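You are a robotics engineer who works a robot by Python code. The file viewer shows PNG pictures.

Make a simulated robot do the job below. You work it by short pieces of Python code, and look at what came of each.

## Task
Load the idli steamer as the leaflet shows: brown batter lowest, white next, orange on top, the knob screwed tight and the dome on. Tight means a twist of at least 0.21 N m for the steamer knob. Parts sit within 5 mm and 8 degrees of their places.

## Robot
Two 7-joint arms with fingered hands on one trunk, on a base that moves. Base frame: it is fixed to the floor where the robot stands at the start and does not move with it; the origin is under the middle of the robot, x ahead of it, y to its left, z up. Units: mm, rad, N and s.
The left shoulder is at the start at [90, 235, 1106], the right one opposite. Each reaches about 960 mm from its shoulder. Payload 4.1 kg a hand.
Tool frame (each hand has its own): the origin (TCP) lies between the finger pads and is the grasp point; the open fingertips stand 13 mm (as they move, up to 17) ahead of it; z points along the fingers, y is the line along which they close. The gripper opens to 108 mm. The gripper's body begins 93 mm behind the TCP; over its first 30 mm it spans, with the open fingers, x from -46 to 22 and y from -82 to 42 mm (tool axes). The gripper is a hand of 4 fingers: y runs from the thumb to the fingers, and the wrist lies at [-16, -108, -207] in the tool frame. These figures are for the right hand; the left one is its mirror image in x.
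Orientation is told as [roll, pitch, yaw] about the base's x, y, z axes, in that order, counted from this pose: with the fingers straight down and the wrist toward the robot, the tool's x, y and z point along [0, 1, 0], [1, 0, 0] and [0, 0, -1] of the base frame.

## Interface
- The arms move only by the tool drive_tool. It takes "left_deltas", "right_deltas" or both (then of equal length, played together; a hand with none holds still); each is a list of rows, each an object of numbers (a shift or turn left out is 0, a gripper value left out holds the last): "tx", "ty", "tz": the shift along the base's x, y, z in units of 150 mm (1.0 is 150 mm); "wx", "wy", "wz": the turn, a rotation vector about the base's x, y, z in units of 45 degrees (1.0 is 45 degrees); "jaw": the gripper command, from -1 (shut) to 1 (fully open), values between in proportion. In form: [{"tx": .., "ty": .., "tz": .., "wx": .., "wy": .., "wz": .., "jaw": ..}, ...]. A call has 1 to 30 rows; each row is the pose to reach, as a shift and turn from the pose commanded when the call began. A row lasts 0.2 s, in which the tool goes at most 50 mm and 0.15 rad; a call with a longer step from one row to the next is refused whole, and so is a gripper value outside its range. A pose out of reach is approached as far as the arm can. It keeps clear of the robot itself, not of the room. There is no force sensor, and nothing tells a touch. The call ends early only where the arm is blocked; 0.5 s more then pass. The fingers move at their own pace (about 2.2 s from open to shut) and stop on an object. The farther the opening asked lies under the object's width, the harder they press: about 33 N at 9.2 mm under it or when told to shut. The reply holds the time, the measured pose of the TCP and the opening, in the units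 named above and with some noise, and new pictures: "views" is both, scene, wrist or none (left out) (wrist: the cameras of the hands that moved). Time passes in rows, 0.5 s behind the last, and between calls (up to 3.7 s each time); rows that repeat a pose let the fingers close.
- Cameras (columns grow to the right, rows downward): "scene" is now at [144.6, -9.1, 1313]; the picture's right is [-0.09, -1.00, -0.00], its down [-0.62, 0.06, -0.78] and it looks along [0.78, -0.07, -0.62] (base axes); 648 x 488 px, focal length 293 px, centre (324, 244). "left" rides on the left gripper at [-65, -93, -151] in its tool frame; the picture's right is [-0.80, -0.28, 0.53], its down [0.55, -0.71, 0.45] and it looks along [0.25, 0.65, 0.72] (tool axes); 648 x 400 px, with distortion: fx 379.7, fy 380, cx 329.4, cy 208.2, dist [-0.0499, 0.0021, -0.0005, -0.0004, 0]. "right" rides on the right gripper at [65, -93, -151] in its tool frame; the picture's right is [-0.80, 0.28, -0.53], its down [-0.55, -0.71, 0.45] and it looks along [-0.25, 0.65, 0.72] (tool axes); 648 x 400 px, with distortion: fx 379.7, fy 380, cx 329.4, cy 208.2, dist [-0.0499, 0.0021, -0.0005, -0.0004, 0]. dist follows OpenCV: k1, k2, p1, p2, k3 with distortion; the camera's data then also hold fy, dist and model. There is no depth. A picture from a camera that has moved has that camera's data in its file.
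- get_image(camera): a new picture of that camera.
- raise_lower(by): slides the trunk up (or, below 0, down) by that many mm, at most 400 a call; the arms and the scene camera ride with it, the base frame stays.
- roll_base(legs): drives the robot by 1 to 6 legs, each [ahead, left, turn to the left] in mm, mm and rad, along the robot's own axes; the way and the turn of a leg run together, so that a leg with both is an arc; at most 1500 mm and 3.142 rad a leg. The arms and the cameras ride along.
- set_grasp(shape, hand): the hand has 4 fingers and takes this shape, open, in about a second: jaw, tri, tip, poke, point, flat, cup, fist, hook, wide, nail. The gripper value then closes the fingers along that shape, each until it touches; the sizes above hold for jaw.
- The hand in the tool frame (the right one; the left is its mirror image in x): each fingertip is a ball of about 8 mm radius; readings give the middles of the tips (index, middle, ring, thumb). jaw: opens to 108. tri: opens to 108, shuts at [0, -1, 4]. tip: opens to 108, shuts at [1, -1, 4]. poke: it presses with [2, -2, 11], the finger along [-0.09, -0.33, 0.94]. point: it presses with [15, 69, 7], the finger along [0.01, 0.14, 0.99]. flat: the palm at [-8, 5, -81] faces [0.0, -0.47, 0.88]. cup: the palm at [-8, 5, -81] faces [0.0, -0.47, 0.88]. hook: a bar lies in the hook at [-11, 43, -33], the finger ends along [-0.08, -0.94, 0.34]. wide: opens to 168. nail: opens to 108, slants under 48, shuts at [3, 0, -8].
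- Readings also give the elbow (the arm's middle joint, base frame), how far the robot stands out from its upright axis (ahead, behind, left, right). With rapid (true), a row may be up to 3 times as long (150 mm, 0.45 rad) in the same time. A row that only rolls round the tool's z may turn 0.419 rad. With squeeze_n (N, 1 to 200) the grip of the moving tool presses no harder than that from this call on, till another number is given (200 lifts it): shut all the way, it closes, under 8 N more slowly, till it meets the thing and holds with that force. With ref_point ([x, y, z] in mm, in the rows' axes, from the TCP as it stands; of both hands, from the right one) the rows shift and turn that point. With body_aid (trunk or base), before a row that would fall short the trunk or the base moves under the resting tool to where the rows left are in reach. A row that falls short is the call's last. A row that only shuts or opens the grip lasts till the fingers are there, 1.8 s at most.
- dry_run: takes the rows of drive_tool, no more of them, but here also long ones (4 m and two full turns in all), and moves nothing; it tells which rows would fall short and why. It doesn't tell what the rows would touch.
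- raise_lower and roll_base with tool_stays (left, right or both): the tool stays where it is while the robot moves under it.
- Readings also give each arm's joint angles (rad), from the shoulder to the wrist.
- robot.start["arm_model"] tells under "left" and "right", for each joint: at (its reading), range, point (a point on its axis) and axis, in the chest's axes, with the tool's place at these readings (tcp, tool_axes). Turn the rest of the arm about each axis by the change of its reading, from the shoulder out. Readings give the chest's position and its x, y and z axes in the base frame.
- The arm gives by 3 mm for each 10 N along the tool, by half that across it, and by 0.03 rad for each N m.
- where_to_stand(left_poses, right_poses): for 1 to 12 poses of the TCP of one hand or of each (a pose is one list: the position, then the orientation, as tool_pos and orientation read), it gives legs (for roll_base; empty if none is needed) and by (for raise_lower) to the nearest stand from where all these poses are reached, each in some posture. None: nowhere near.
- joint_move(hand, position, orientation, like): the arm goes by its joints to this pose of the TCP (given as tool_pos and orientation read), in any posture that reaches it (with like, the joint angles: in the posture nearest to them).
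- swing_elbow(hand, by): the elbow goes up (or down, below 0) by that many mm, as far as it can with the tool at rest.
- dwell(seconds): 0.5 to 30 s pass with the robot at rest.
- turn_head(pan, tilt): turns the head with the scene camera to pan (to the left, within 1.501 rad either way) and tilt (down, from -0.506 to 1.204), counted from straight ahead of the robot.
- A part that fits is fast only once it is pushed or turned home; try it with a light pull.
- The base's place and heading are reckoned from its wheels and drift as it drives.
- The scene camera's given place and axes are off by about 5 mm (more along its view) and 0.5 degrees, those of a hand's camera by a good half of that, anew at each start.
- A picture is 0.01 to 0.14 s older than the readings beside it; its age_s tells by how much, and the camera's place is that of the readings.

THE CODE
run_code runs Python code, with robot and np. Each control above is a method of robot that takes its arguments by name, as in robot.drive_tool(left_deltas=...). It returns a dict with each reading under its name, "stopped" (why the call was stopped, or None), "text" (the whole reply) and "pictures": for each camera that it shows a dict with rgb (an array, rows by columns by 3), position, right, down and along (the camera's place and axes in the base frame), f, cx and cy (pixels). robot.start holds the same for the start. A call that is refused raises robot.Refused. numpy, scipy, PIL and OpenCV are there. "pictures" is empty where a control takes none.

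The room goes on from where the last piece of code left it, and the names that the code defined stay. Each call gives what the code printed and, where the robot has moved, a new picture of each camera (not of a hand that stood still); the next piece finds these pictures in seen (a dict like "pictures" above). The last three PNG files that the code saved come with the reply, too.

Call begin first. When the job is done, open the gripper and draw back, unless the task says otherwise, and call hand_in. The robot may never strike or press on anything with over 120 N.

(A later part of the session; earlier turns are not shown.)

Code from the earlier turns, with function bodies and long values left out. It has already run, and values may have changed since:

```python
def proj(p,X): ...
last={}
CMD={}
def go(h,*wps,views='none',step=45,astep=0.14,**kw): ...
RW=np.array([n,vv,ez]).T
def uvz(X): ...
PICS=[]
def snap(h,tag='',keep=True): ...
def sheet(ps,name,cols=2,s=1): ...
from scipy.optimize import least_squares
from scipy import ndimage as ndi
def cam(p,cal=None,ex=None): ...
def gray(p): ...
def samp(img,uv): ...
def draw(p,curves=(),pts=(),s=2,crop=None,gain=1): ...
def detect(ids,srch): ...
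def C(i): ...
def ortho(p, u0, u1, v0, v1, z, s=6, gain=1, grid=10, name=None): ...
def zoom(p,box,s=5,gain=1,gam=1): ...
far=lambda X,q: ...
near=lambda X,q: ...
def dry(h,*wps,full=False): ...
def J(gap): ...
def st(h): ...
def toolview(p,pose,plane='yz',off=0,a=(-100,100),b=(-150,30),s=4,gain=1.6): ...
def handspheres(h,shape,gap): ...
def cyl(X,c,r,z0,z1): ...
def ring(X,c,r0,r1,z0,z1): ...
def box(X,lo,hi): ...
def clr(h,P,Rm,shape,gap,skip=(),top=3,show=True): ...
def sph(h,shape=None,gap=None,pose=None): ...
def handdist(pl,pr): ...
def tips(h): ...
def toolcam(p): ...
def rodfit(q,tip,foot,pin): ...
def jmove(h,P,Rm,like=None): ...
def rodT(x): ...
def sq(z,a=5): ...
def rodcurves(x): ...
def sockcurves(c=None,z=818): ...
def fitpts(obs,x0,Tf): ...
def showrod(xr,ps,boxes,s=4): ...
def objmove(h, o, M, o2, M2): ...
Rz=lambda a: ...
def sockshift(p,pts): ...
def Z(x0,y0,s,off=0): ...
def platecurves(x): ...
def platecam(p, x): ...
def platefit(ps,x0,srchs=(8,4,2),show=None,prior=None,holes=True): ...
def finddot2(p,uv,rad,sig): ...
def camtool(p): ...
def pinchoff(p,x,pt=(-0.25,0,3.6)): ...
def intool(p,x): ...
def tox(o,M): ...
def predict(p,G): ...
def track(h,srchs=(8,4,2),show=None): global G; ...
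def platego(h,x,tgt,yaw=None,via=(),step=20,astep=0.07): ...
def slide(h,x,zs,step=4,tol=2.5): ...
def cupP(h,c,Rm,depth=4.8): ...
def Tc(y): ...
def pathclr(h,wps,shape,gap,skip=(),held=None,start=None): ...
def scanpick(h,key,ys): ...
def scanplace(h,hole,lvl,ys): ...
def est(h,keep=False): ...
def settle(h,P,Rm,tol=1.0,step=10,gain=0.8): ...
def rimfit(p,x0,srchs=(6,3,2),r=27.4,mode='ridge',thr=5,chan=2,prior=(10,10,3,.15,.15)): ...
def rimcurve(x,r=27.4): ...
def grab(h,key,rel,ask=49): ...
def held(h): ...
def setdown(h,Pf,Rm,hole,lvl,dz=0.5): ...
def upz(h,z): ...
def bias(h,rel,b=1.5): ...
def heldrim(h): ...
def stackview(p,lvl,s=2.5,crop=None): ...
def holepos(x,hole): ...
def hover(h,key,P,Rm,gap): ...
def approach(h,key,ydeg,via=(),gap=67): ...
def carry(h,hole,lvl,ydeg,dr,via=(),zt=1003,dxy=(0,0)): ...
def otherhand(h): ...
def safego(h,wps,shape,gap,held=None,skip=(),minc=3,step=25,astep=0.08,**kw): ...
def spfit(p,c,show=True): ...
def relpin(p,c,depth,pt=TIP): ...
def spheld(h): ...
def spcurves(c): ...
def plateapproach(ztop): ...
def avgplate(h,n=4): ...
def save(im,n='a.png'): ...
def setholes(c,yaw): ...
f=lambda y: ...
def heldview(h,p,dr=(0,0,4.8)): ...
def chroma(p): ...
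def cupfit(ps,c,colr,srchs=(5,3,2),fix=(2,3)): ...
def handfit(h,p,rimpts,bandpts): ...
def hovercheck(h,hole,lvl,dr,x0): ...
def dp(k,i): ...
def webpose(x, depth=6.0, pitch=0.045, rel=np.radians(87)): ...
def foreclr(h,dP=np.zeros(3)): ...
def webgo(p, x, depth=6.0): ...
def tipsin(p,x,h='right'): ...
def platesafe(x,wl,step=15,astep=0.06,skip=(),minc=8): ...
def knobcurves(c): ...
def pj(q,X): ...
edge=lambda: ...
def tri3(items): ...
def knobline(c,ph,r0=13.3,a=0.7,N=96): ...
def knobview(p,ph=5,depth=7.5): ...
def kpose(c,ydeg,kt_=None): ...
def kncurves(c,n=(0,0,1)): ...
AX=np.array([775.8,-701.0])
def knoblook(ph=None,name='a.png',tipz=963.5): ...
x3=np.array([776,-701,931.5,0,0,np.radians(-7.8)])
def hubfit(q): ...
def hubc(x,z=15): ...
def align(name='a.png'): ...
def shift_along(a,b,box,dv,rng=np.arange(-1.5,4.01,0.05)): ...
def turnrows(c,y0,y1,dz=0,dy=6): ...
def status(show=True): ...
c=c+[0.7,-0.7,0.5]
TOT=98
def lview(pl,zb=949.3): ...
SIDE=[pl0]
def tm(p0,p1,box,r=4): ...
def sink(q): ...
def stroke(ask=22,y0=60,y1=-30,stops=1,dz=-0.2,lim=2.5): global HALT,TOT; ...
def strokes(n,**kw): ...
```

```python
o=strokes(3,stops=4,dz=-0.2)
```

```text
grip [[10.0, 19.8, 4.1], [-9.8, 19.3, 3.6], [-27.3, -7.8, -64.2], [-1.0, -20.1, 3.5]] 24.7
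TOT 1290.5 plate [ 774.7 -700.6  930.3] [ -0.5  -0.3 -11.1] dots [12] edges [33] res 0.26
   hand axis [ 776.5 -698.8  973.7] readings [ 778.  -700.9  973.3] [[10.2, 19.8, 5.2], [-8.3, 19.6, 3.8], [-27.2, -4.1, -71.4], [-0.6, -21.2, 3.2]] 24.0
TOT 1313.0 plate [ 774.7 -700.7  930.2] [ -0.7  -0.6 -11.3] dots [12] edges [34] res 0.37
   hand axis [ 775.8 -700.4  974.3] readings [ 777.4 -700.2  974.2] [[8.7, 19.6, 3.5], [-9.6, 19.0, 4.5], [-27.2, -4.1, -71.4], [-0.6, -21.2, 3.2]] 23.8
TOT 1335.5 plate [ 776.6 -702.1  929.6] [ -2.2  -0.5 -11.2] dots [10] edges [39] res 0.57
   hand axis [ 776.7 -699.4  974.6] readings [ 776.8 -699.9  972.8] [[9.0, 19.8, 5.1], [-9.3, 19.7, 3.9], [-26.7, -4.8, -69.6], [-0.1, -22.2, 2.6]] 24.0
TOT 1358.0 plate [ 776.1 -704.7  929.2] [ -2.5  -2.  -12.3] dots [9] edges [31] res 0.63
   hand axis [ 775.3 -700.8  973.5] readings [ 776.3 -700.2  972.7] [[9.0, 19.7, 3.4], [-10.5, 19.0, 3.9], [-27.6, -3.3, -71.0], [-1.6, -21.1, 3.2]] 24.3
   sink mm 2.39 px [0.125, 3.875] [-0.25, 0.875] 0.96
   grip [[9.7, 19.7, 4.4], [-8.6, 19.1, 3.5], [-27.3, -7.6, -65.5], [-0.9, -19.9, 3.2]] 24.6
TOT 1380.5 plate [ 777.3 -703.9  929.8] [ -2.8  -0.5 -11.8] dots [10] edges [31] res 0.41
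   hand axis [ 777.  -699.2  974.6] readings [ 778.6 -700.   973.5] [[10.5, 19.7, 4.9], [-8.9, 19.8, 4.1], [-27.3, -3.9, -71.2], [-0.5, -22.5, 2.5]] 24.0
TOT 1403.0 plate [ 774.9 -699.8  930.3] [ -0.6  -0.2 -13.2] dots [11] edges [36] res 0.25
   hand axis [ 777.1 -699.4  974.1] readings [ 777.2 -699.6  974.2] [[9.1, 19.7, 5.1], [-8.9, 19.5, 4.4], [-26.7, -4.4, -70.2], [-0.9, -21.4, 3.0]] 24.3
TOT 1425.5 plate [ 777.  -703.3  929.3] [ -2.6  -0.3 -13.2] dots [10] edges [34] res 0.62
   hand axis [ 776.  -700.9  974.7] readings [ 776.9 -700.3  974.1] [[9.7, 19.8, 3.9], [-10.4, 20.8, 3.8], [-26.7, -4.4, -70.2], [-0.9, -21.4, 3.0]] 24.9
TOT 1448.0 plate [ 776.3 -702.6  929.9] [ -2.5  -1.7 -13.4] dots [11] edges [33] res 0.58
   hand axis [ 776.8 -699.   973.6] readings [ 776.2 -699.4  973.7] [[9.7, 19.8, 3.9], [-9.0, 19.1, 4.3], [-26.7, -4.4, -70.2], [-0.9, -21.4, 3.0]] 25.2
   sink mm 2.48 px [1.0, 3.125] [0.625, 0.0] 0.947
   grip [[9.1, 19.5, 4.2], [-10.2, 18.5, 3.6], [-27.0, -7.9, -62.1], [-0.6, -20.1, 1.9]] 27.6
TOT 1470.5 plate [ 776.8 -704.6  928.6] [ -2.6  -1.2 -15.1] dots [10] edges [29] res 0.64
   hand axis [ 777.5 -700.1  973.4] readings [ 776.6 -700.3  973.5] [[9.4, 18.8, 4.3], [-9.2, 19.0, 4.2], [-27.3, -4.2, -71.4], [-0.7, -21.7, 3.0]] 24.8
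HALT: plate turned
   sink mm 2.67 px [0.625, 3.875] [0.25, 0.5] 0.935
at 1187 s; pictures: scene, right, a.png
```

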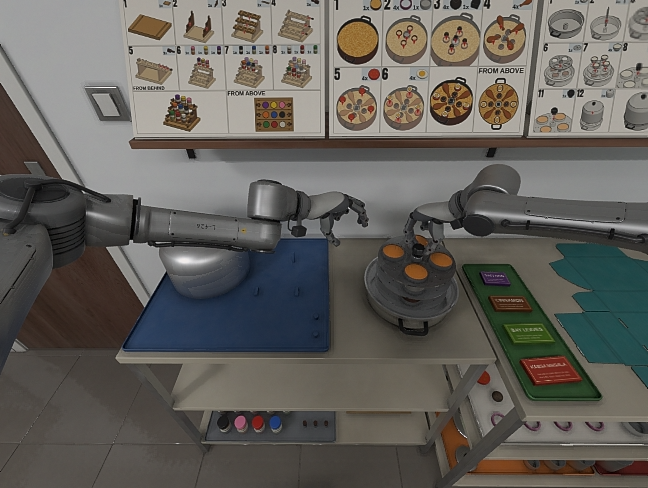

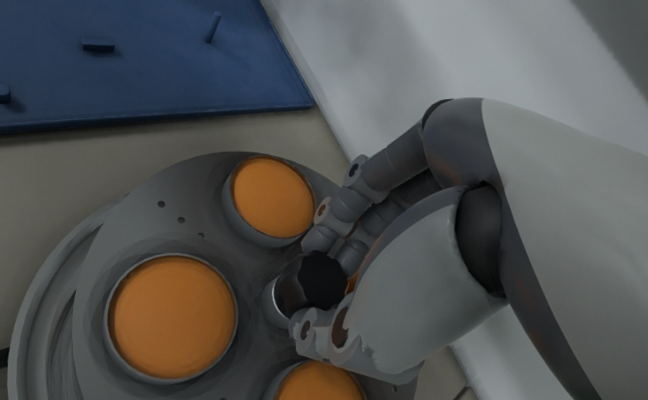

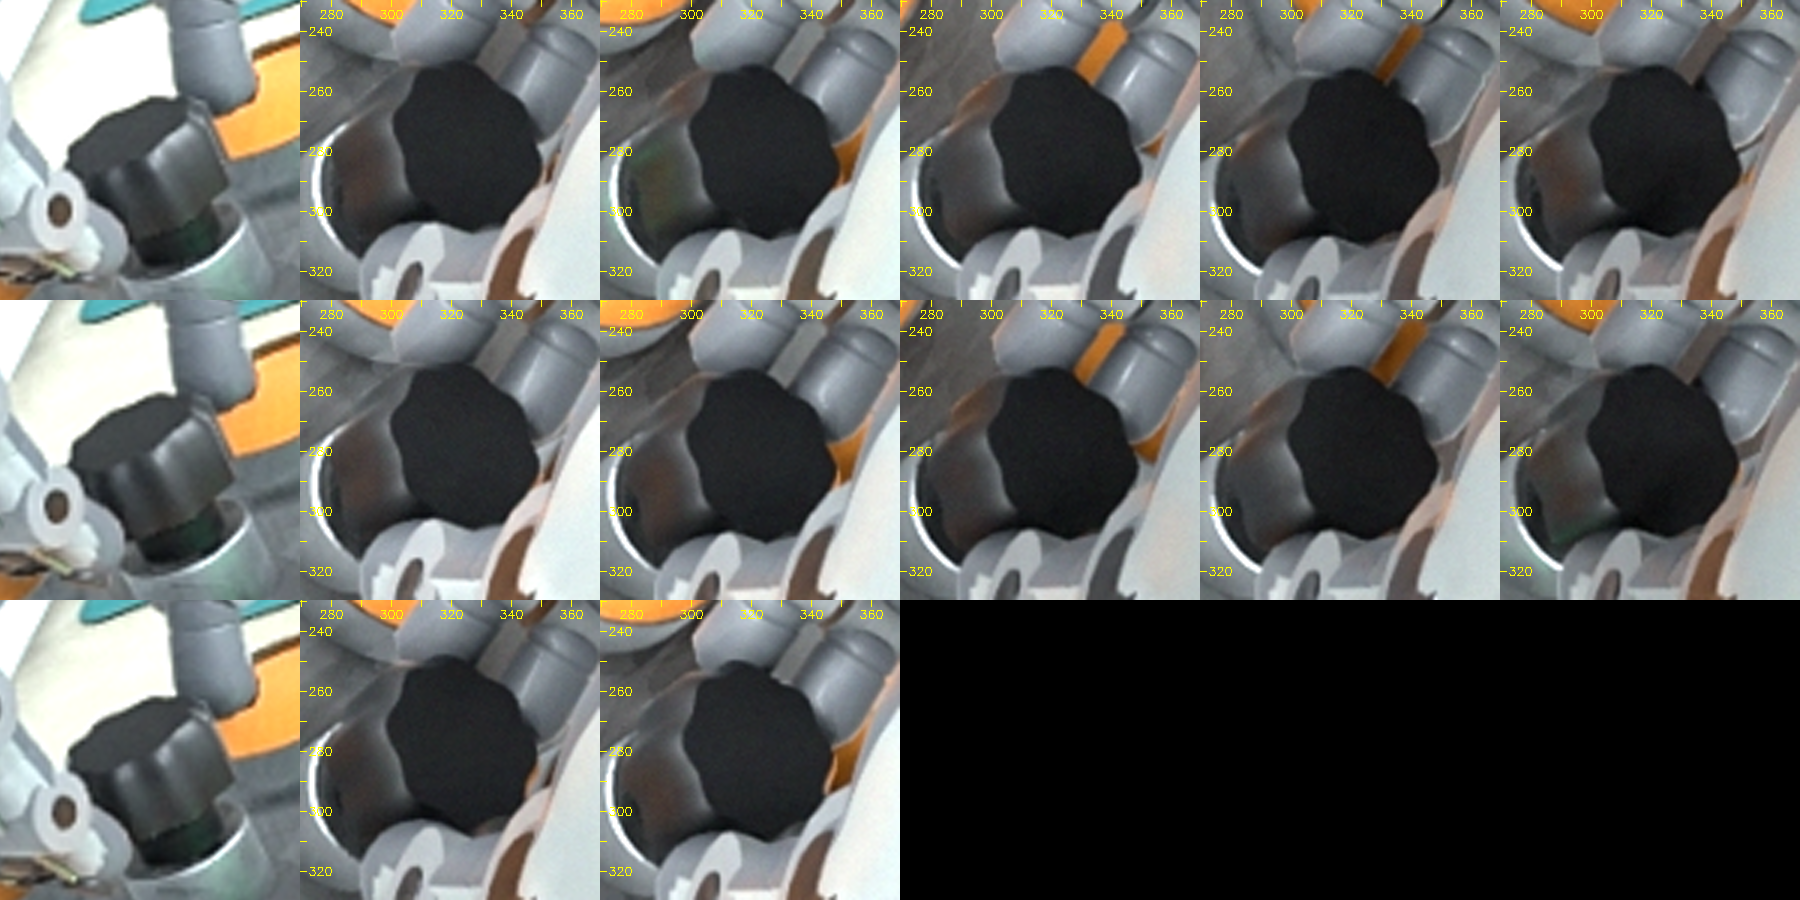

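```python
L=[p for p in PICS if p['h']=='left' and p['tag']=='knob']
ref=SIDE[0]
boxes={'bg':(560,20,640,60),'p3':(498,205,532,235),'p2':(518,248,550,280),'p1':(543,296,568,320),'hand':(378,262,394,298)}
for q in L[-16:]+L[:4]:
    r={k:tm(ref,q,b,r=7)[0] for k,b in boxes.items()}
    print(q['i'],{k:(v-r['bg']).round(1).tolist() for k,v in r.items() if k!='bg'},r['bg'].round(1).tolist())
pl=L[-1]
for rr,z in ((80,931),):
    for a in (135-11.7,135-12.7): print(pj(pl,[[AX[0]+rr*np.cos(np.radians(a)),AX[1]+rr*np.sin(np.radians(a)),z]]))
sheet([zoom(ref,(370,100,648,400),3,gain=1.6),zoom(pl,(370,100,648,400),3,gain=1.6)],'a.png')
```

```text
422 {'p3': [1.8, -0.8], 'p2': [1.2, -0.5], 'p1': [0.9, -0.4], 'hand': [0.0, 0.0]} [0.0, 0.1]
424 {'p3': [1.6, 0.6], 'p2': [0.9, 0.8], 'p1': [0.4, 0.5], 'hand': [0.0, -0.1]} [0.1, 0.1]
426 {'p3': [1.8, 1.5], 'p2': [1.1, 1.5], 'p1': [0.5, 1.1], 'hand': [0.0, -0.1]} [0.1, 0.1]
428 {'p3': [1.9, 1.6], 'p2': [1.5, 1.4], 'p1': [0.8, 0.9], 'hand': [-0.1, -0.2]} [0.8, 0.2]
430 {'p3': [1.5, -0.1], 'p2': [1.0, 0.0], 'p1': [0.9, -0.1], 'hand': [-0.1, 0.2]} [0.1, 0.1]
432 {'p3': [1.8, 0.8], 'p2': [1.2, 0.9], 'p1': [0.6, 0.6], 'hand': [0.0, 0.0]} [0.1, 0.0]
434 {'p3': [1.5, 1.6], 'p2': [1.2, 1.2], 'p1': [0.5, 1.0], 'hand': [0.0, 0.0]} [0.1, 0.1]
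436 {'p3': [0.0, 2.8], 'p2': [1.6, 1.5], 'p1': [1.2, 0.9], 'hand': [0.0, 0.0]} [0.1, 0.0]
438 {'p3': [0.2, 2.6], 'p2': [2.4, 1.1], 'p1': [1.9, 0.4], 'hand': [0.0, 0.1]} [0.1, 0.1]
440 {'p3': [1.1, -0.1], 'p2': [2.5, -1.0], 'p1': [2.1, -1.0], 'hand': [0.1, 0.0]} [0.1, -0.1]
442 {'p3': [-1.5, 2.1], 'p2': [0.9, 0.5], 'p1': [1.0, 0.0], 'hand': [0.0, 0.0]} [0.0, 0.1]
444 {'p3': [-2.4, 4.1], 'p2': [0.9, 1.8], 'p1': [1.5, 0.6], 'hand': [-0.1, 0.2]} [0.1, 0.0]
446 {'p3': [-3.5, 4.1], 'p2': [0.2, 1.6], 'p1': [1.2, 0.4], 'hand': [0.0, 0.1]} [0.0, 0.1]
448 {'p3': [-3.2, 4.9], 'p2': [1.1, 1.9], 'p1': [3.2, -0.5], 'hand': [-0.1, -0.1]} [0.1, 0.1]
450 {'p3': [-2.8, 2.0], 'p2': [0.4, -0.1], 'p1': [2.9, -1.6], 'hand': [0.0, 0.0]} [0.1, 0.1]
452 {'p3': [-5.5, 6.0], 'p2': [-1.4, 3.2], 'p1': [0.9, 1.1], 'hand': [0.0, 0.0]} [0.0, 0.1]
294 {'p3': [-14.0, -3.2], 'p2': [-7.5, 0.0], 'p1': [-9.5, -0.5], 'hand': [0.0, 0.0]} [7.0, 7.0]
307 {'p3': [-11.0, -8.6], 'p2': [-11.0, -14.0], 'p1': [3.0, -11.4], 'hand': [-8.8, 0.0]} [4.0, 7.0]
309 {'p3': [-12.1, -2.1], 'p2': [-4.8, -14.0], 'p1': [-6.4, -12.0], 'hand': [-12.1, 0.0]} [5.1, 7.0]
311 {'p3': [5.6, -4.6], 'p2': [5.6, -4.2], 'p1': [5.6, -4.0], 'hand': [-0.1, -0.1]} [0.1, 0.2]
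[[519.  224.6]]
[[517.1 225.6]]
at 1187 s; pictures: a.png
```

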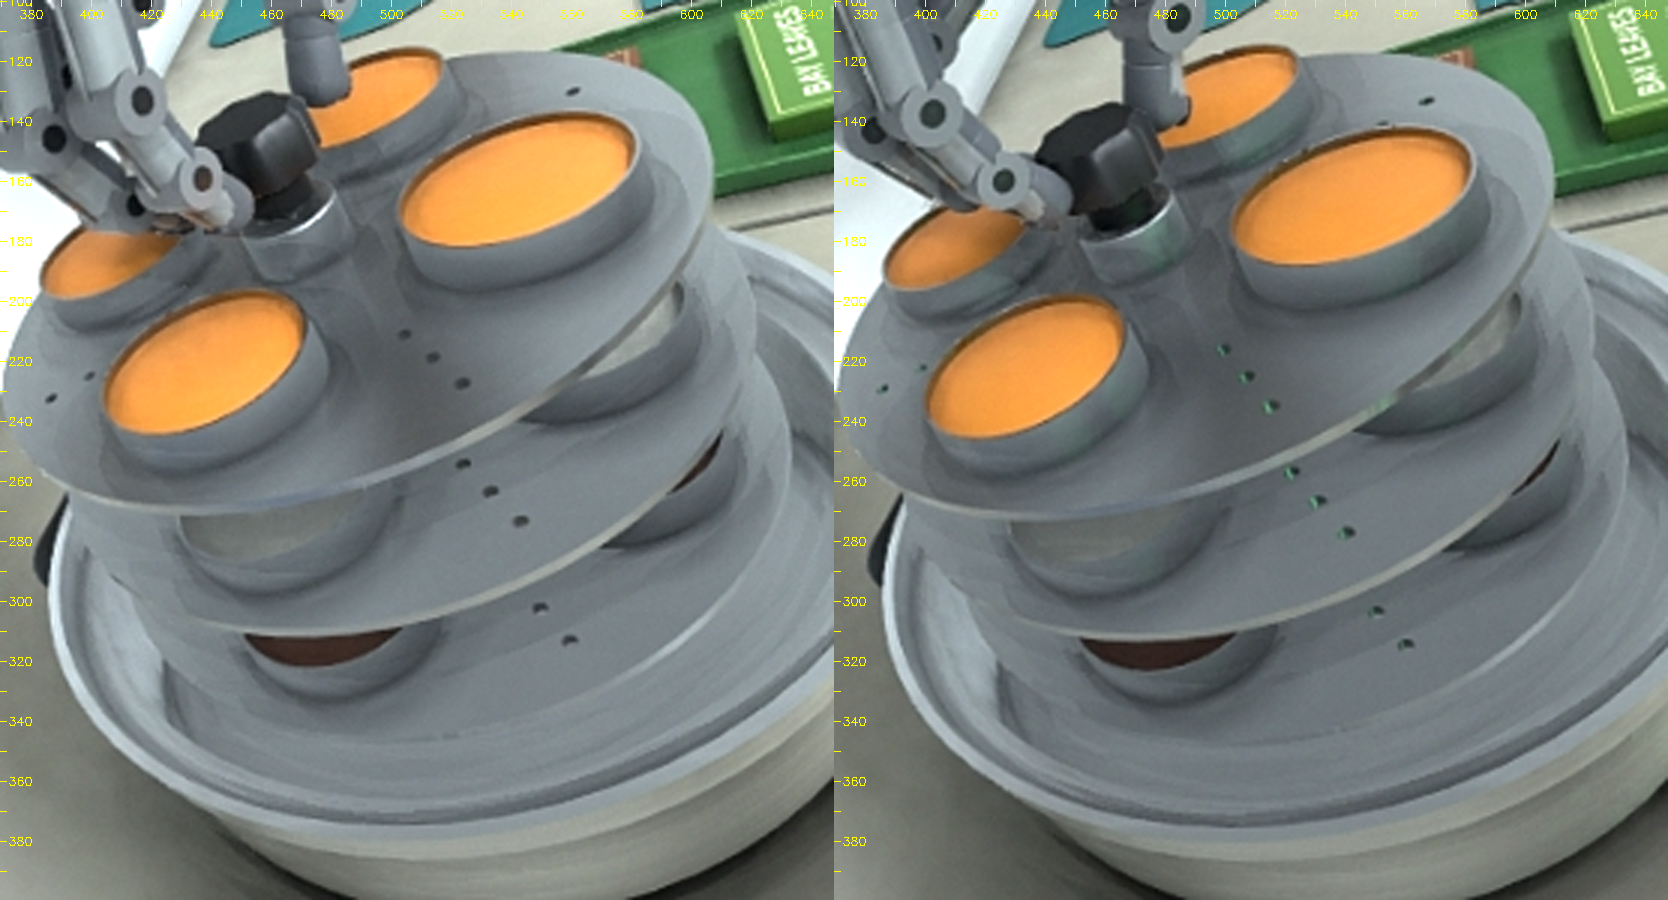

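```python
from itertools import groupby
s=''
for k,g in groupby(PICS,key=lambda p:(p['tag'])):
    g=list(g);s+='%s:%d-%d(%s) '%(k,g[0]['i'],g[-1]['i'],''.join(sorted(set(p['h'][0] for p in g))))
print(s)
```

```text
l0:0-0(l) tray:1-10(r) pot:11-14(r) l1:15-15(l) tray:16-22(l) hand:23-26(r) rodhover:27-27(l) rod:28-37(lr) rodB:38-38(r) rodA:39-39(r) rodL:40-40(l) rodA:41-41(r) rodB:42-42(r) rodL:43-43(l) rodB:44-44(r) rodL:45-45(l) rodA:46-46(r) rod:47-50(lr) rodA:51-51(r) rodL:52-52(l) rodB:53-53(r) rodL:54-54(l) rodB:55-55(r) rodL:56-56(l) rodA:57-57(r) rodL:58-58(l) rodA:59-59(r) rodL:60-60(l) rodB:61-61(r) rodL:62-62(l) rodB:63-69(r) rodA:70-70(r) plate:71-99(lr) cupside:100-100(l) cup:101-111(r) stack:112-112(r) cup:113-114(l) stack:115-116(lr) cup:117-119(l) stack:120-120(r) cup:121-123(l) stack:124-125(lr) cup:126-128(l) stack:129-130(lr) sp:131-146(lr) plate:147-147(r) :148-148(r) plate:149-157(r) side:158-158(l) plate:159-166(r) side:167-167(l) plate:168-170(r) side:171-171(l) cup:172-186(lr) side:187-187(r) cup:188-190(l) side:191-191(r) :192-192(s) cup:193-198(l) side:199-199(r) sp:200-203(r) side:204-204(l) sp:205-205(r) side:206-206(l) sp:207-207(r) side:208-208(l) sp:209-209(r) side:210-211(l) sp:212-212(r) plate:213-233(r) drop:234-234(r) :235-235(s) plate:236-236(r) :237-237(s) plate:238-239(r) side:240-240(l) plate:241-241(r) side:242-242(l) plate:243-244(r) side:245-245(l) plate:246-248(r) side:249-249(l) plate:250-252(r) side:253-253(l) plate:254-263(r) cup:264-281(lr) side:282-282(r) cup:283-290(l) side:291-291(r) knob:292-453(lr)
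at 1187 s; pictures: none, as the robot has not moved
```

```python
def br(i,g=1.7): return np.clip(PICS[i]['rgb'].astype(float)*g,0,255).astype(np.uint8)
sheet([br(i) for i in (11,12,13,14,38,40,61,62,63,66,69,70)],'a.png',cols=3)
```

```text
at 1187 s; pictures: a.png
```

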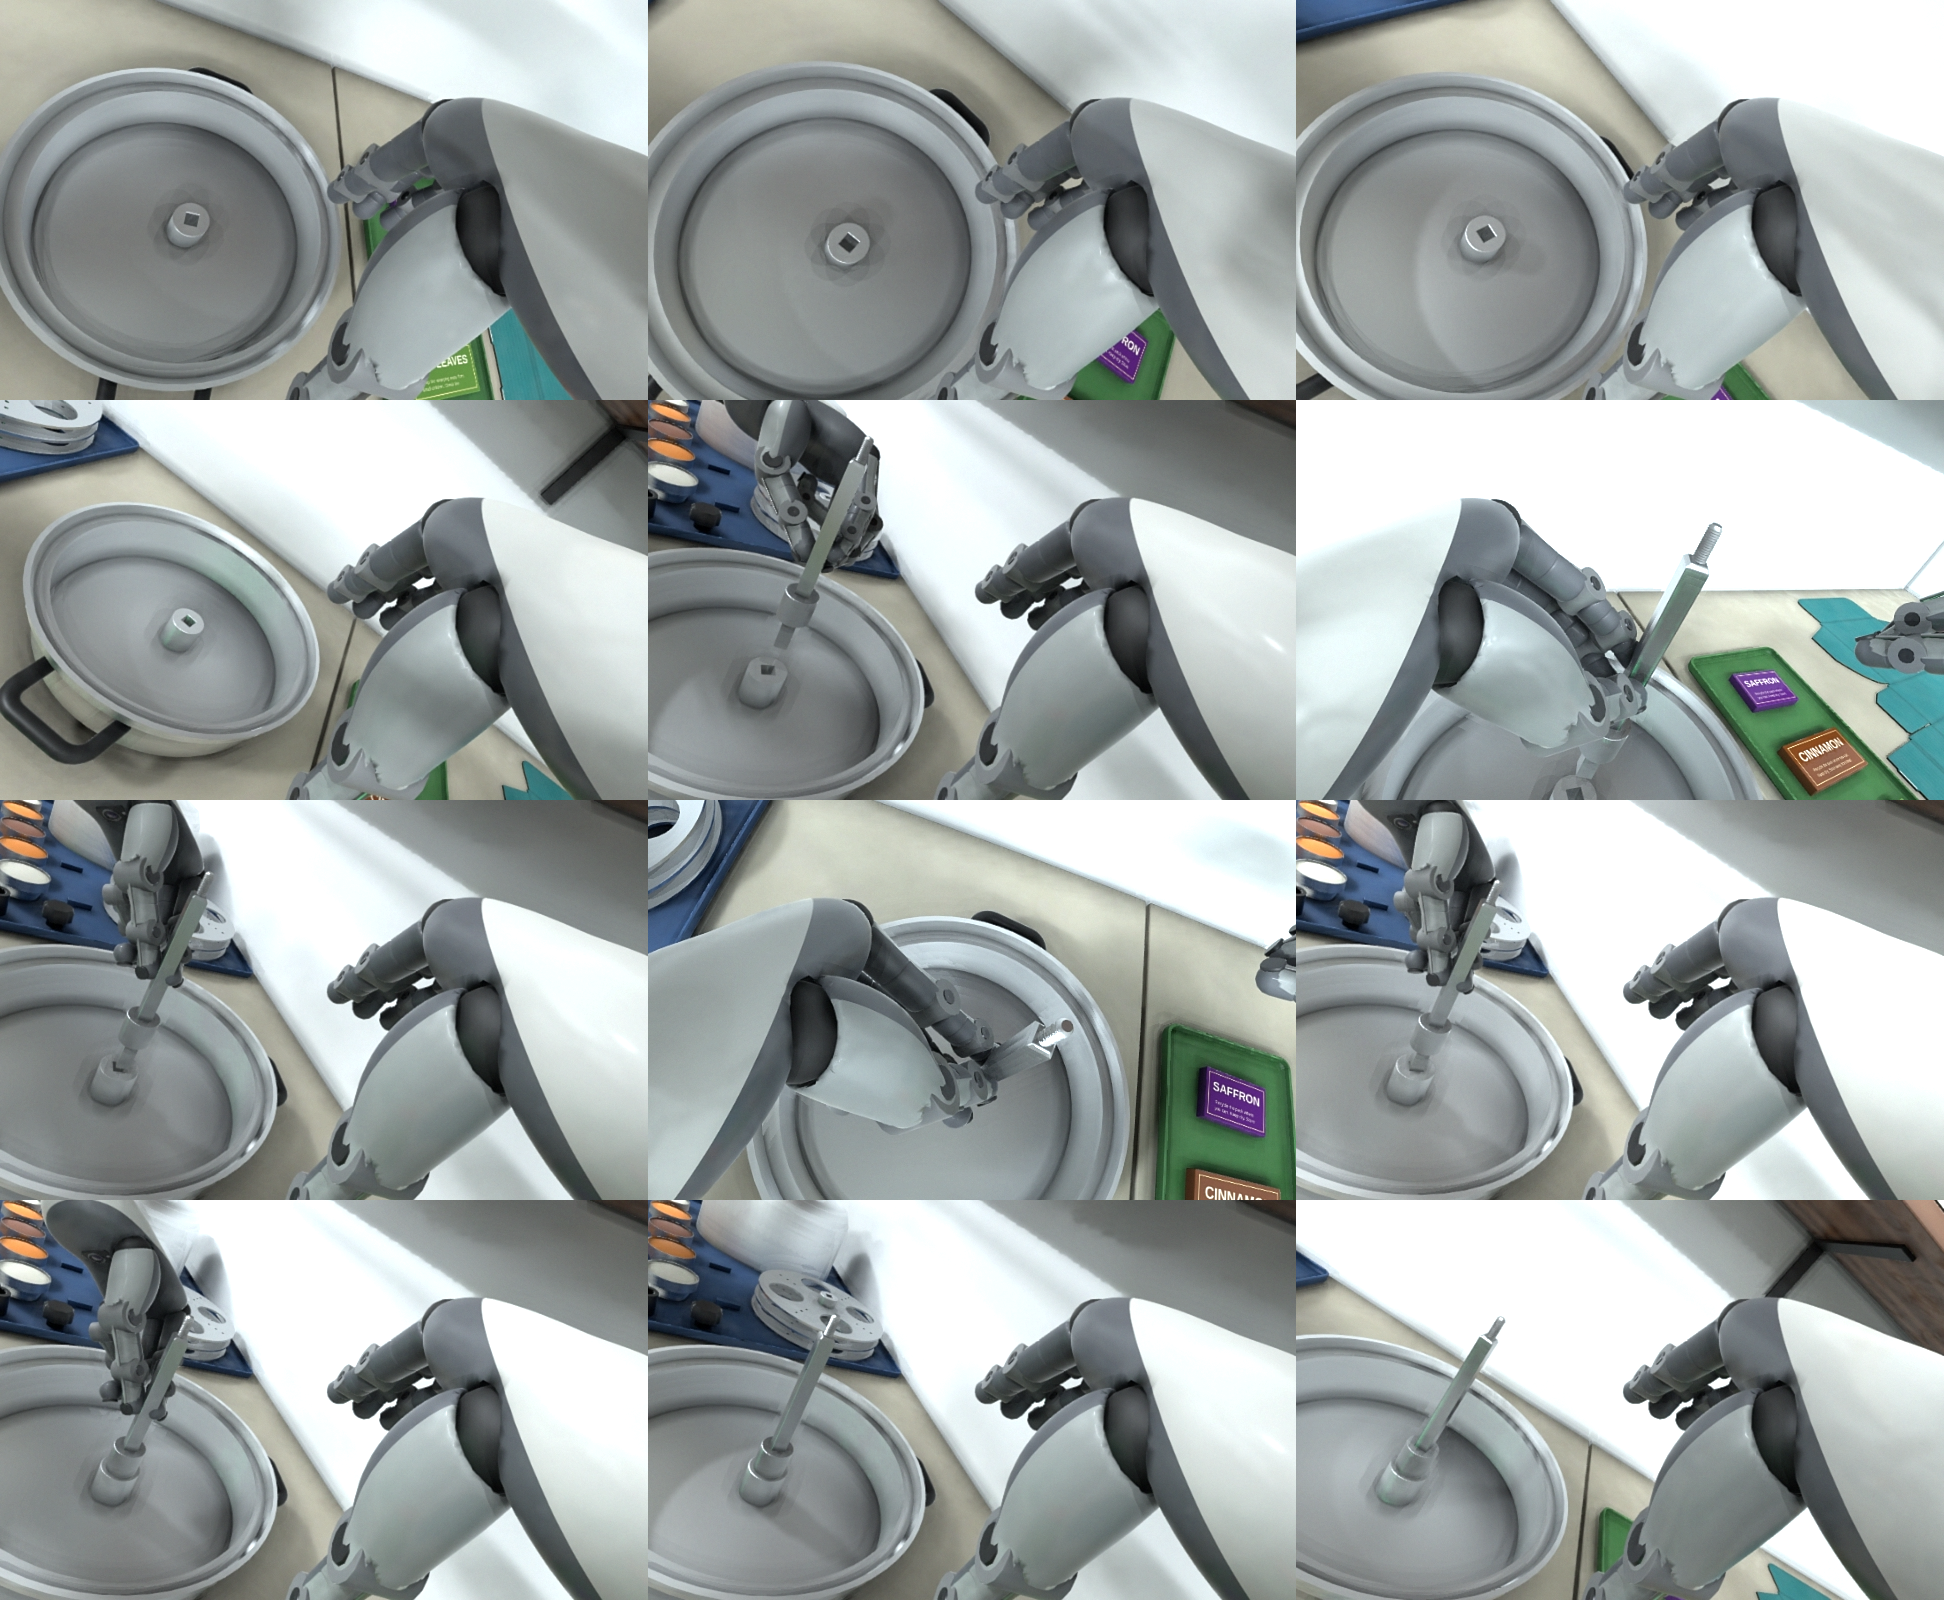

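```python
ims=[]
def sq(cn,a,yd):
    t=np.radians(yd)+np.pi/4+np.arange(4)*np.pi/2;return np.array(cn)+np.c_[a/np.sqrt(2)*np.cos(t),a/np.sqrt(2)*np.sin(t),0*t]
for i in (11,12,13):
    ims.append(ortho(i,755,795,-720,-680,820,s=14,gain=1.6))
for i in (11,13,14):
    ims.append(ortho(i,575,975,-900,-500,825,s=1.4,gain=1.8,grid=50))
sheet(ims,'a.png',cols=3)
```

```text
at 1187 s; pictures: a.png
```

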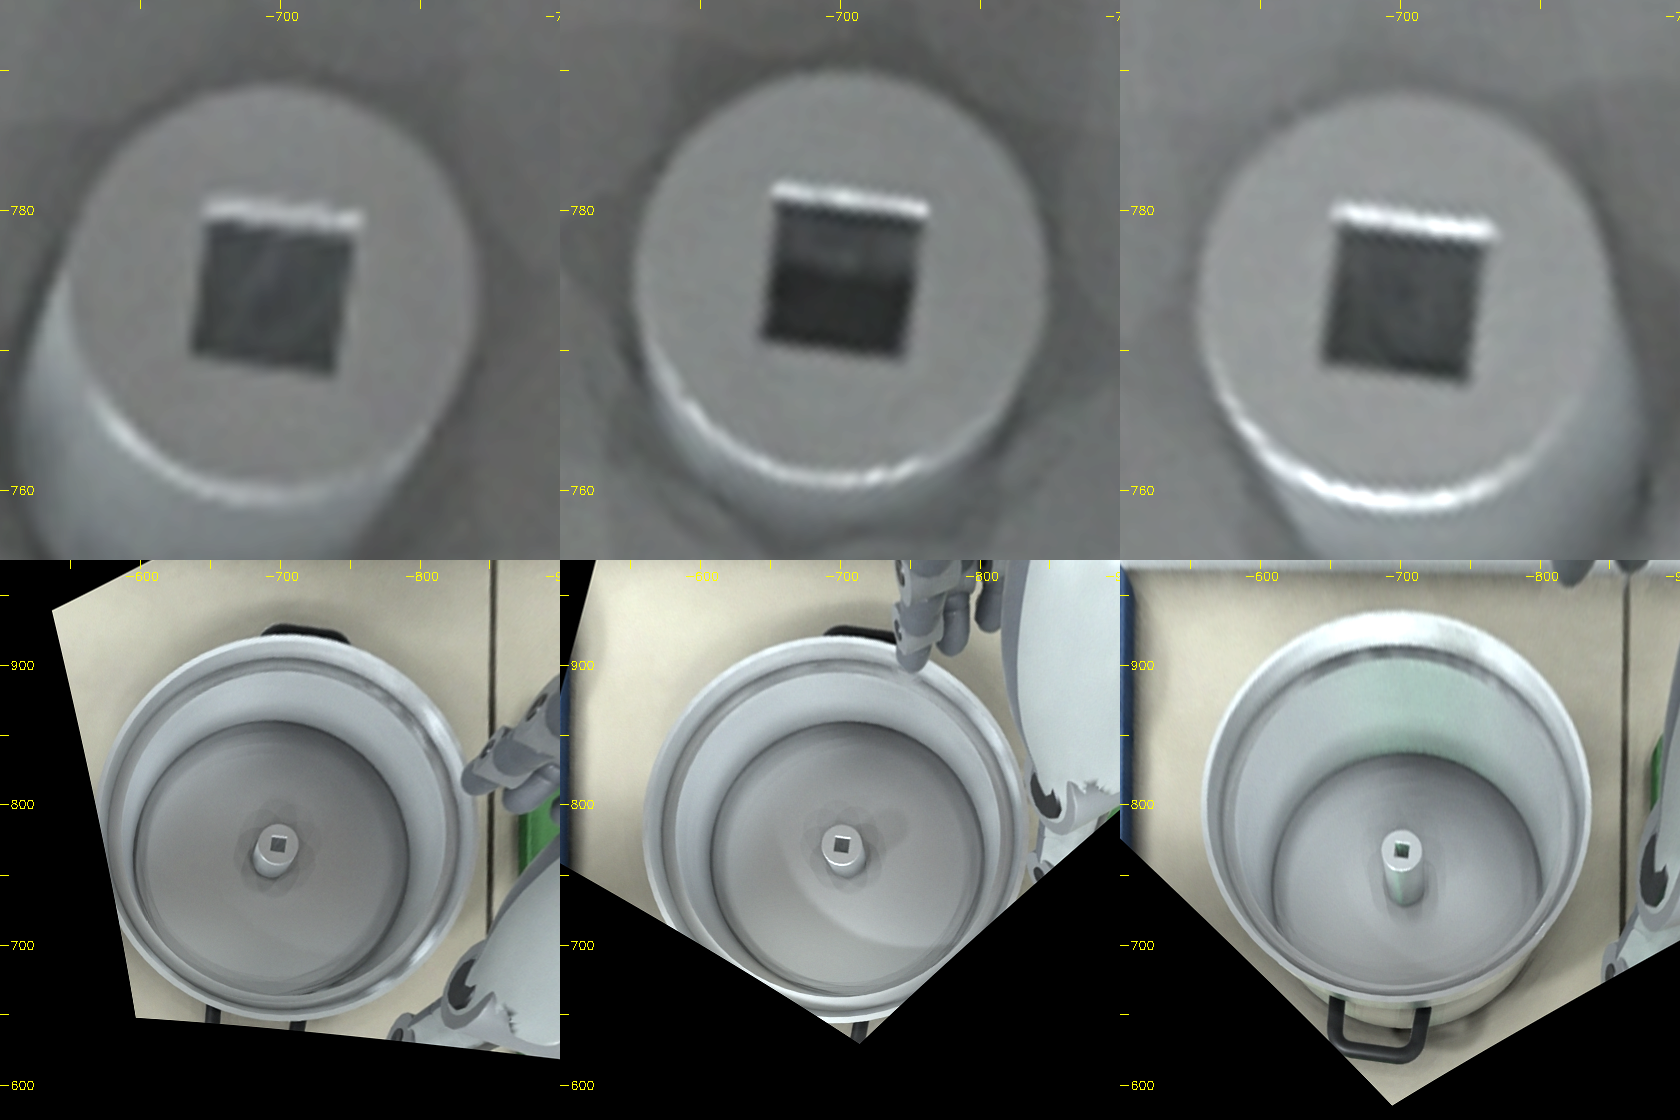

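```python
R_=[p for p in PICS if p['h']=='right' and p['tag']=='knob']
sheet([zoom(q,(285,235,365,325),6,gain=3,gam=0.8) for q in (R_[-13],R_[-3],R_[-1])],'a.png',cols=3)
```

```text
at 1187 s; pictures: a.png
```

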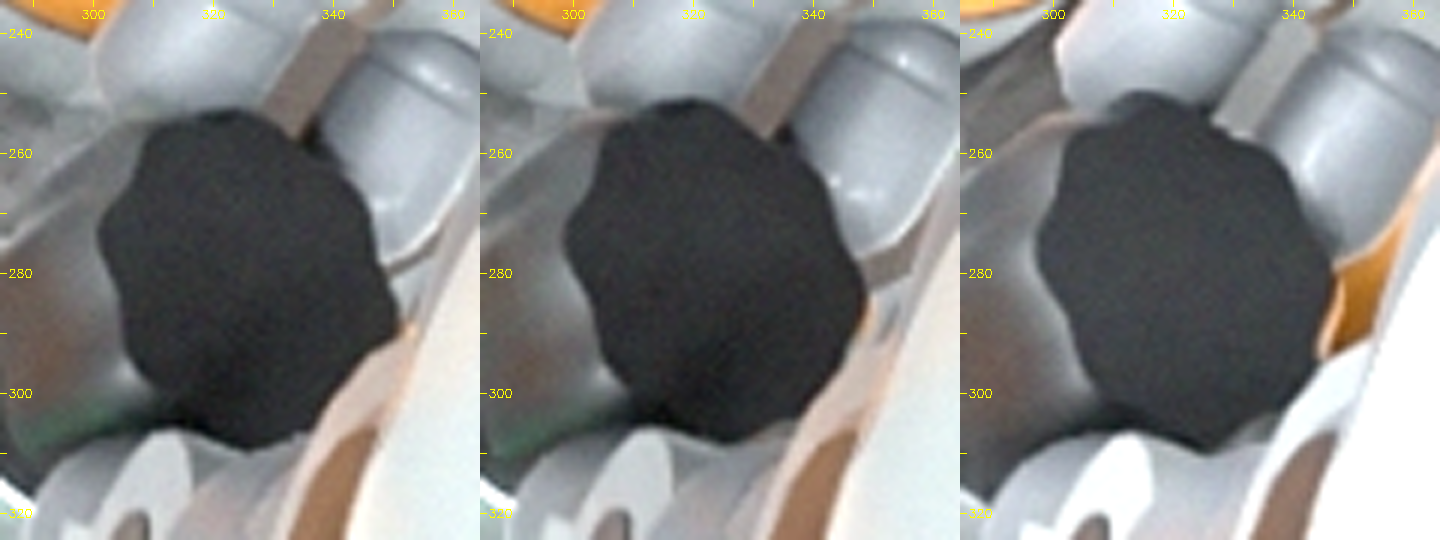

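```python
def toolcam(p):
    q=cam(p);Pt,Rt=camtool(p);q=dict(q);q['position']=Rt.T@(q['position']-Pt)
    for k in ('right','down','along'): q[k]=Rt.T@q[k]
    return q
def lobe(p,zt=-3.8,c0=(-0.4,2.0)):
    q=toolcam(p);g=ndi.gaussian_filter(np.log(gray(p)+4),0.5);cx,cy=c0
    for it in range(3):
        t=np.linspace(0,2*np.pi,120,endpoint=False);r=np.arange(9,18,0.1)
        X=np.stack([cx+np.outer(np.cos(t),r),cy+np.outer(np.sin(t),r),np.full((120,len(r)),zt)],-1)
        I=samp(g,proj(q,X.reshape(-1,3)).reshape(120,len(r),2));base=np.median(I[:,:10])
        E=[]
        for k in range(120):
            j=np.argmax(I[k]>base+0.22)
            if j>3:
                d=np.gradient(I[k]);jj=j-3+np.argmax(d[j-3:j+8])
                if d[jj]>0.02:E.append(X[k,jj,:2])
        E=np.array(E)
        best=None
        for ph in (0,0.2,0.4,0.6):
            def f(x):
                d=E-x[:2];return np.hypot(*d.T)-(x[2]+0.6*np.cos(8*(np.arctan2(d[:,1],d[:,0])-x[3])))
            s=least_squares(f,[cx,cy,13.3,ph],loss='cauchy',f_scale=0.2)
            if best is None or s.cost<best.cost:best=s
        cx,cy=best.x[:2]
    return np.degrees(best.x[3])%45,best.x[:3],np.median(abs(best.fun))
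def hyaw(p): Rt=RW.T@p['cmd'][1];return np.degrees(np.arctan2(Rt[1,1],Rt[0,1]))
for q in R_[-26:]:
    ph,x,rs=lobe(q);print(q['i'],'yaw %.1f phase %.1f'%(hyaw(q),ph),x.round(1),'%.2f'%rs)
```

```text
403 yaw 37.5 phase 30.5 [ 0.9  0.9 13.3] 0.21
405 yaw 15.0 phase 30.6 [ 0.8  1.  13.2] 0.20
407 yaw -7.5 phase 30.5 [ 0.7  1.  13.2] 0.17
409 yaw -30.0 phase 29.3 [ 0.8  0.7 13.2] 0.20
411 yaw 60.0 phase 31.4 [ 0.8  3.2 13.3] 0.20
413 yaw 37.5 phase 29.3 [ 1.3  1.8 13.3] 0.23
415 yaw 15.0 phase 29.5 [ 1.3  1.5 13.3] 0.20
417 yaw -7.5 phase 28.5 [ 1.2  1.4 13.2] 0.23
419 yaw -30.0 phase 28.1 [ 1.   1.5 13.2] 0.17
421 yaw 60.0 phase 30.0 [ 0.9  2.3 13.2] 0.24
423 yaw 37.5 phase 28.6 [ 1.   1.1 13.2] 0.24
425 yaw 15.0 phase 28.7 [ 1.2  1.1 13.2] 0.21
427 yaw -7.5 phase 28.5 [ 0.9  0.9 13.1] 0.20
429 yaw -30.0 phase 28.8 [ 0.8  1.3 13.2] 0.19
431 yaw 60.0 phase 29.4 [ 1.6  2.3 13.2] 0.17
433 yaw 37.5 phase 27.9 [ 1.7  1.2 13.2] 0.20
435 yaw 15.0 phase 28.5 [ 1.5  1.3 13.1] 0.17
437 yaw -7.5 phase 27.3 [ 1.6  0.6 13.1] 0.15
439 yaw -30.0 phase 27.4 [ 1.7  1.3 13.2] 0.17
441 yaw 60.0 phase 29.5 [ 2.   2.  13.1] 0.18
443 yaw 37.5 phase 26.0 [ 2.   0.3 13.1] 0.20
445 yaw 15.0 phase 24.9 [ 2.   0.8 13.1] 0.18
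447 yaw -7.5 phase 23.7 [ 1.9  0.8 13.1] 0.16
449 yaw -30.0 phase 23.2 [ 2.1  1.2 13.2] 0.16
451 yaw 60.0 phase 22.2 [ 2.7  2.4 13.2] 0.13
453 yaw 37.5 phase 18.2 [ 2.9  0.9 13.2] 0.17
at 1187 s; pictures: none, as the robot has not moved
```

```python
REF=[p for p in PICS if p['h']=='left' and p['tag']=='knob'][-1]
BX={'bg':(560,20,640,60),'p3':(492,210,524,241),'p2':(516,251,548,283),'p1':(544,297,569,321),'handle':(376,262,392,300)}
def stat2():
    pl=snap('left','knob');p=snap('right','knob');r={k:tm(REF,pl,b,r=7)[0] for k,b in BX.items()}
    ph,x,rs=lobe(p);d={k:(v-r['bg']) for k,v in r.items() if k!='bg'}
    print('TOT %.0f yaw %.1f phase %.1f'%(TOT,hyaw(p),ph),x.round(1),{k:v.round(1).tolist() for k,v in d.items()},last['right_fingertips'][0],last['right_fingertips'][1],last['right_fingertips'][3],last['right_finger_gap'])
    return pl,p,d
def turn(y1,stepd=11.25,dzper=-0.002,lim=3.0):
    global TOT
    y0=np.degrees(np.arctan2(*uvz(CMD['right'][1][:,1])[1::-1]));n=max(1,int(round(abs(y0-y1)/stepd)));ys=np.linspace(y0,y1,n+1);out=[]
    for a,b in zip(ys[:-1],ys[1:]):
        dz=dzper*(a-b);go('right',*turnrows(c,a,b,dz,4));c[2]+=dz;TOT+=a-b;out.append(stat2())
        if out[-1][2]['p1'][0]<-lim: print('HALT: lowest plate turned');break
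    return out
out=turn(-30)
sheet([zoom(o[1],(270,230,370,330),3,gain=2.4) for o in out],'a.png',cols=6)
```

```text
TOT 1482 yaw 26.2 phase 15.9 [ 2.8  1.1 13.2] {'p3': [-2.5, 1.5], 'p2': [-2.5, 1.4], 'p1': [0.2, 0.0], 'handle': [0.0, 0.0]} [10.9, 19.2, 4.7] [-9.2, 19.0, 4.2] [-0.7, -21.7, 3.0] 25.2
TOT 1493 yaw 15.0 phase 9.9 [ 1.3  0.9 13.1] {'p3': [-3.4, 0.2], 'p2': [-3.4, 0.1], 'p1': [-1.0, -0.5], 'handle': [0.1, -0.1]} [9.2, 19.0, 3.7] [-9.2, 19.0, 4.2] [-1.4, -21.4, 3.3] 24.7
TOT 1504 yaw 3.7 phase 4.0 [ 0.1  1.2 13. ] {'p3': [-5.5, 0.6], 'p2': [-5.6, 0.4], 'p1': [-2.2, -0.2], 'handle': [0.0, 0.0]} [8.7, 17.7, 4.4] [-10.1, 20.4, 4.6] [-1.4, -21.4, 3.3] 25.0
TOT 1516 yaw -7.5 phase 44.5 [-0.5  1.3 13. ] {'p3': [-5.1, 0.6], 'p2': [-5.0, 0.4], 'p1': [-2.4, -0.1], 'handle': [0.0, -0.1]} [9.9, 18.4, 3.9] [-10.1, 20.4, 4.6] [-1.4, -21.4, 3.3] 25.3
TOT 1527 yaw -18.8 phase 42.6 [-0.9  1.2 13.1] {'p3': [-5.4, 1.4], 'p2': [-5.0, 0.9], 'p1': [-2.2, 0.2], 'handle': [0.0, -0.1]} [9.1, 18.6, 4.2] [-10.1, 20.4, 4.6] [-1.4, -21.4, 3.3] 25.2
TOT 1538 yaw -30.0 phase 34.8 [-3.   1.9 13. ] {'p3': [-3.5, -1.2], 'p2': [-3.5, -1.1], 'p1': [-1.2, -1.4], 'handle': [0.2, -0.8]} [10.6, 16.5, 4.3] [-8.5, 21.4, 4.5] [-1.5, -20.2, 1.8] 25.5
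at 1193 s; pictures: scene, right, a.png
```

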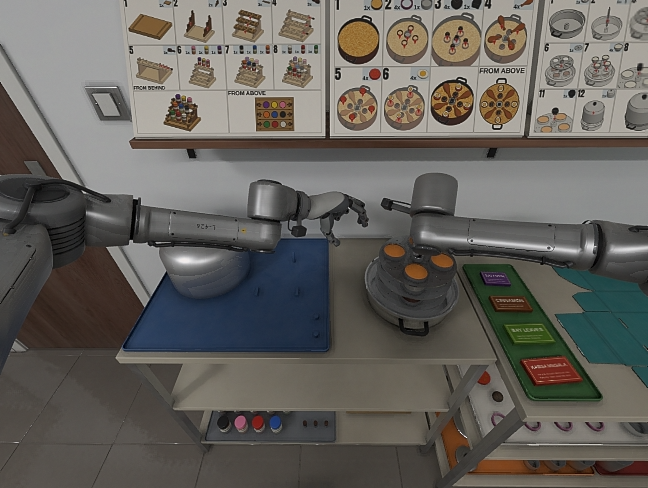

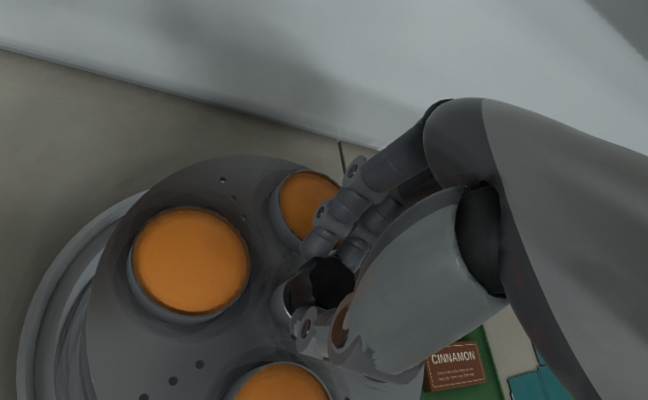

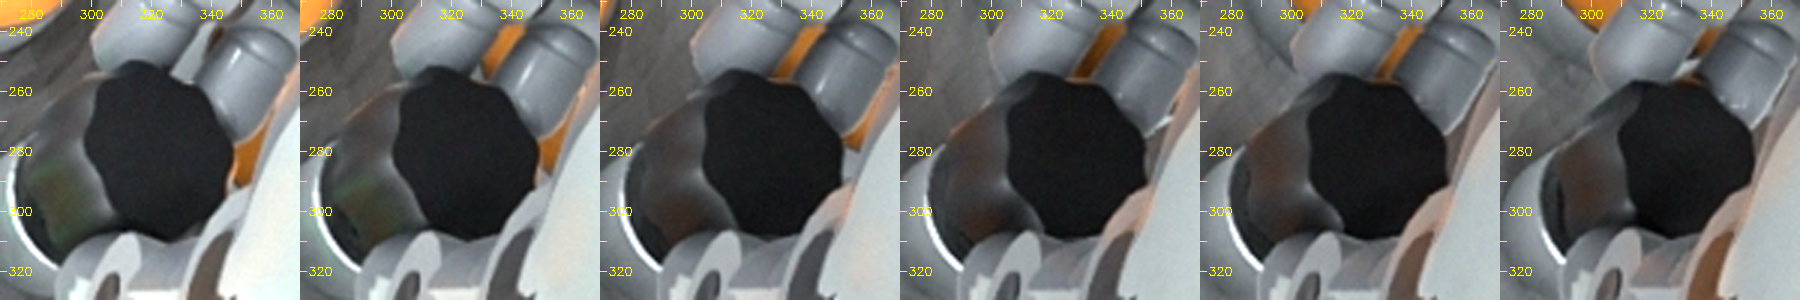

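```python
pa=[snap('right','tq') for _ in range(2)];ja=np.array(last['right_joint_angles']) if 'right_joint_angles' in last else None
print([k for k in last.keys()])
go('right',(None,None,J(44)));robot.dwell(seconds=0.5)
pb=[snap('right','tq') for _ in range(2)];o=stat2()
sheet([np.clip(q['rgb']*1.8,0,255).astype(np.uint8) for q in (pa[0],pb[0])],'a.png',cols=1,s=2)
```

```text
['stopped', 'text', 'clock', 'left_tool_pos', 'left_orientation', 'left_finger_gap', 'left_shape', 'left_fingertips', 'left_joint angles', 'left_elbow', 'right_tool_pos', 'right_orientation', 'right_finger_gap', 'right_shape', 'right_fingertips', 'right_joint angles', 'right_elbow', "right joints allow a turn about the tool's z of", 'trunk travel left (down, up)', 'robot x, y, heading', 'stands out', 'chest position', 'chest axes', 'head pan, tilt', 'pictures']
TOT 1538 yaw -30.0 phase 32.2 [-1.3  2.5 13.1] {'p3': [-3.2, -1.0], 'p2': [-3.5, -0.9], 'p1': [-1.1, -1.2], 'handle': [0.0, -0.2]} [9.0, 30.3, 4.0] [-8.7, 28.7, 3.7] [-1.9, -29.9, 3.2] 45.3
at 1196 s; pictures: scene, right, a.png
```

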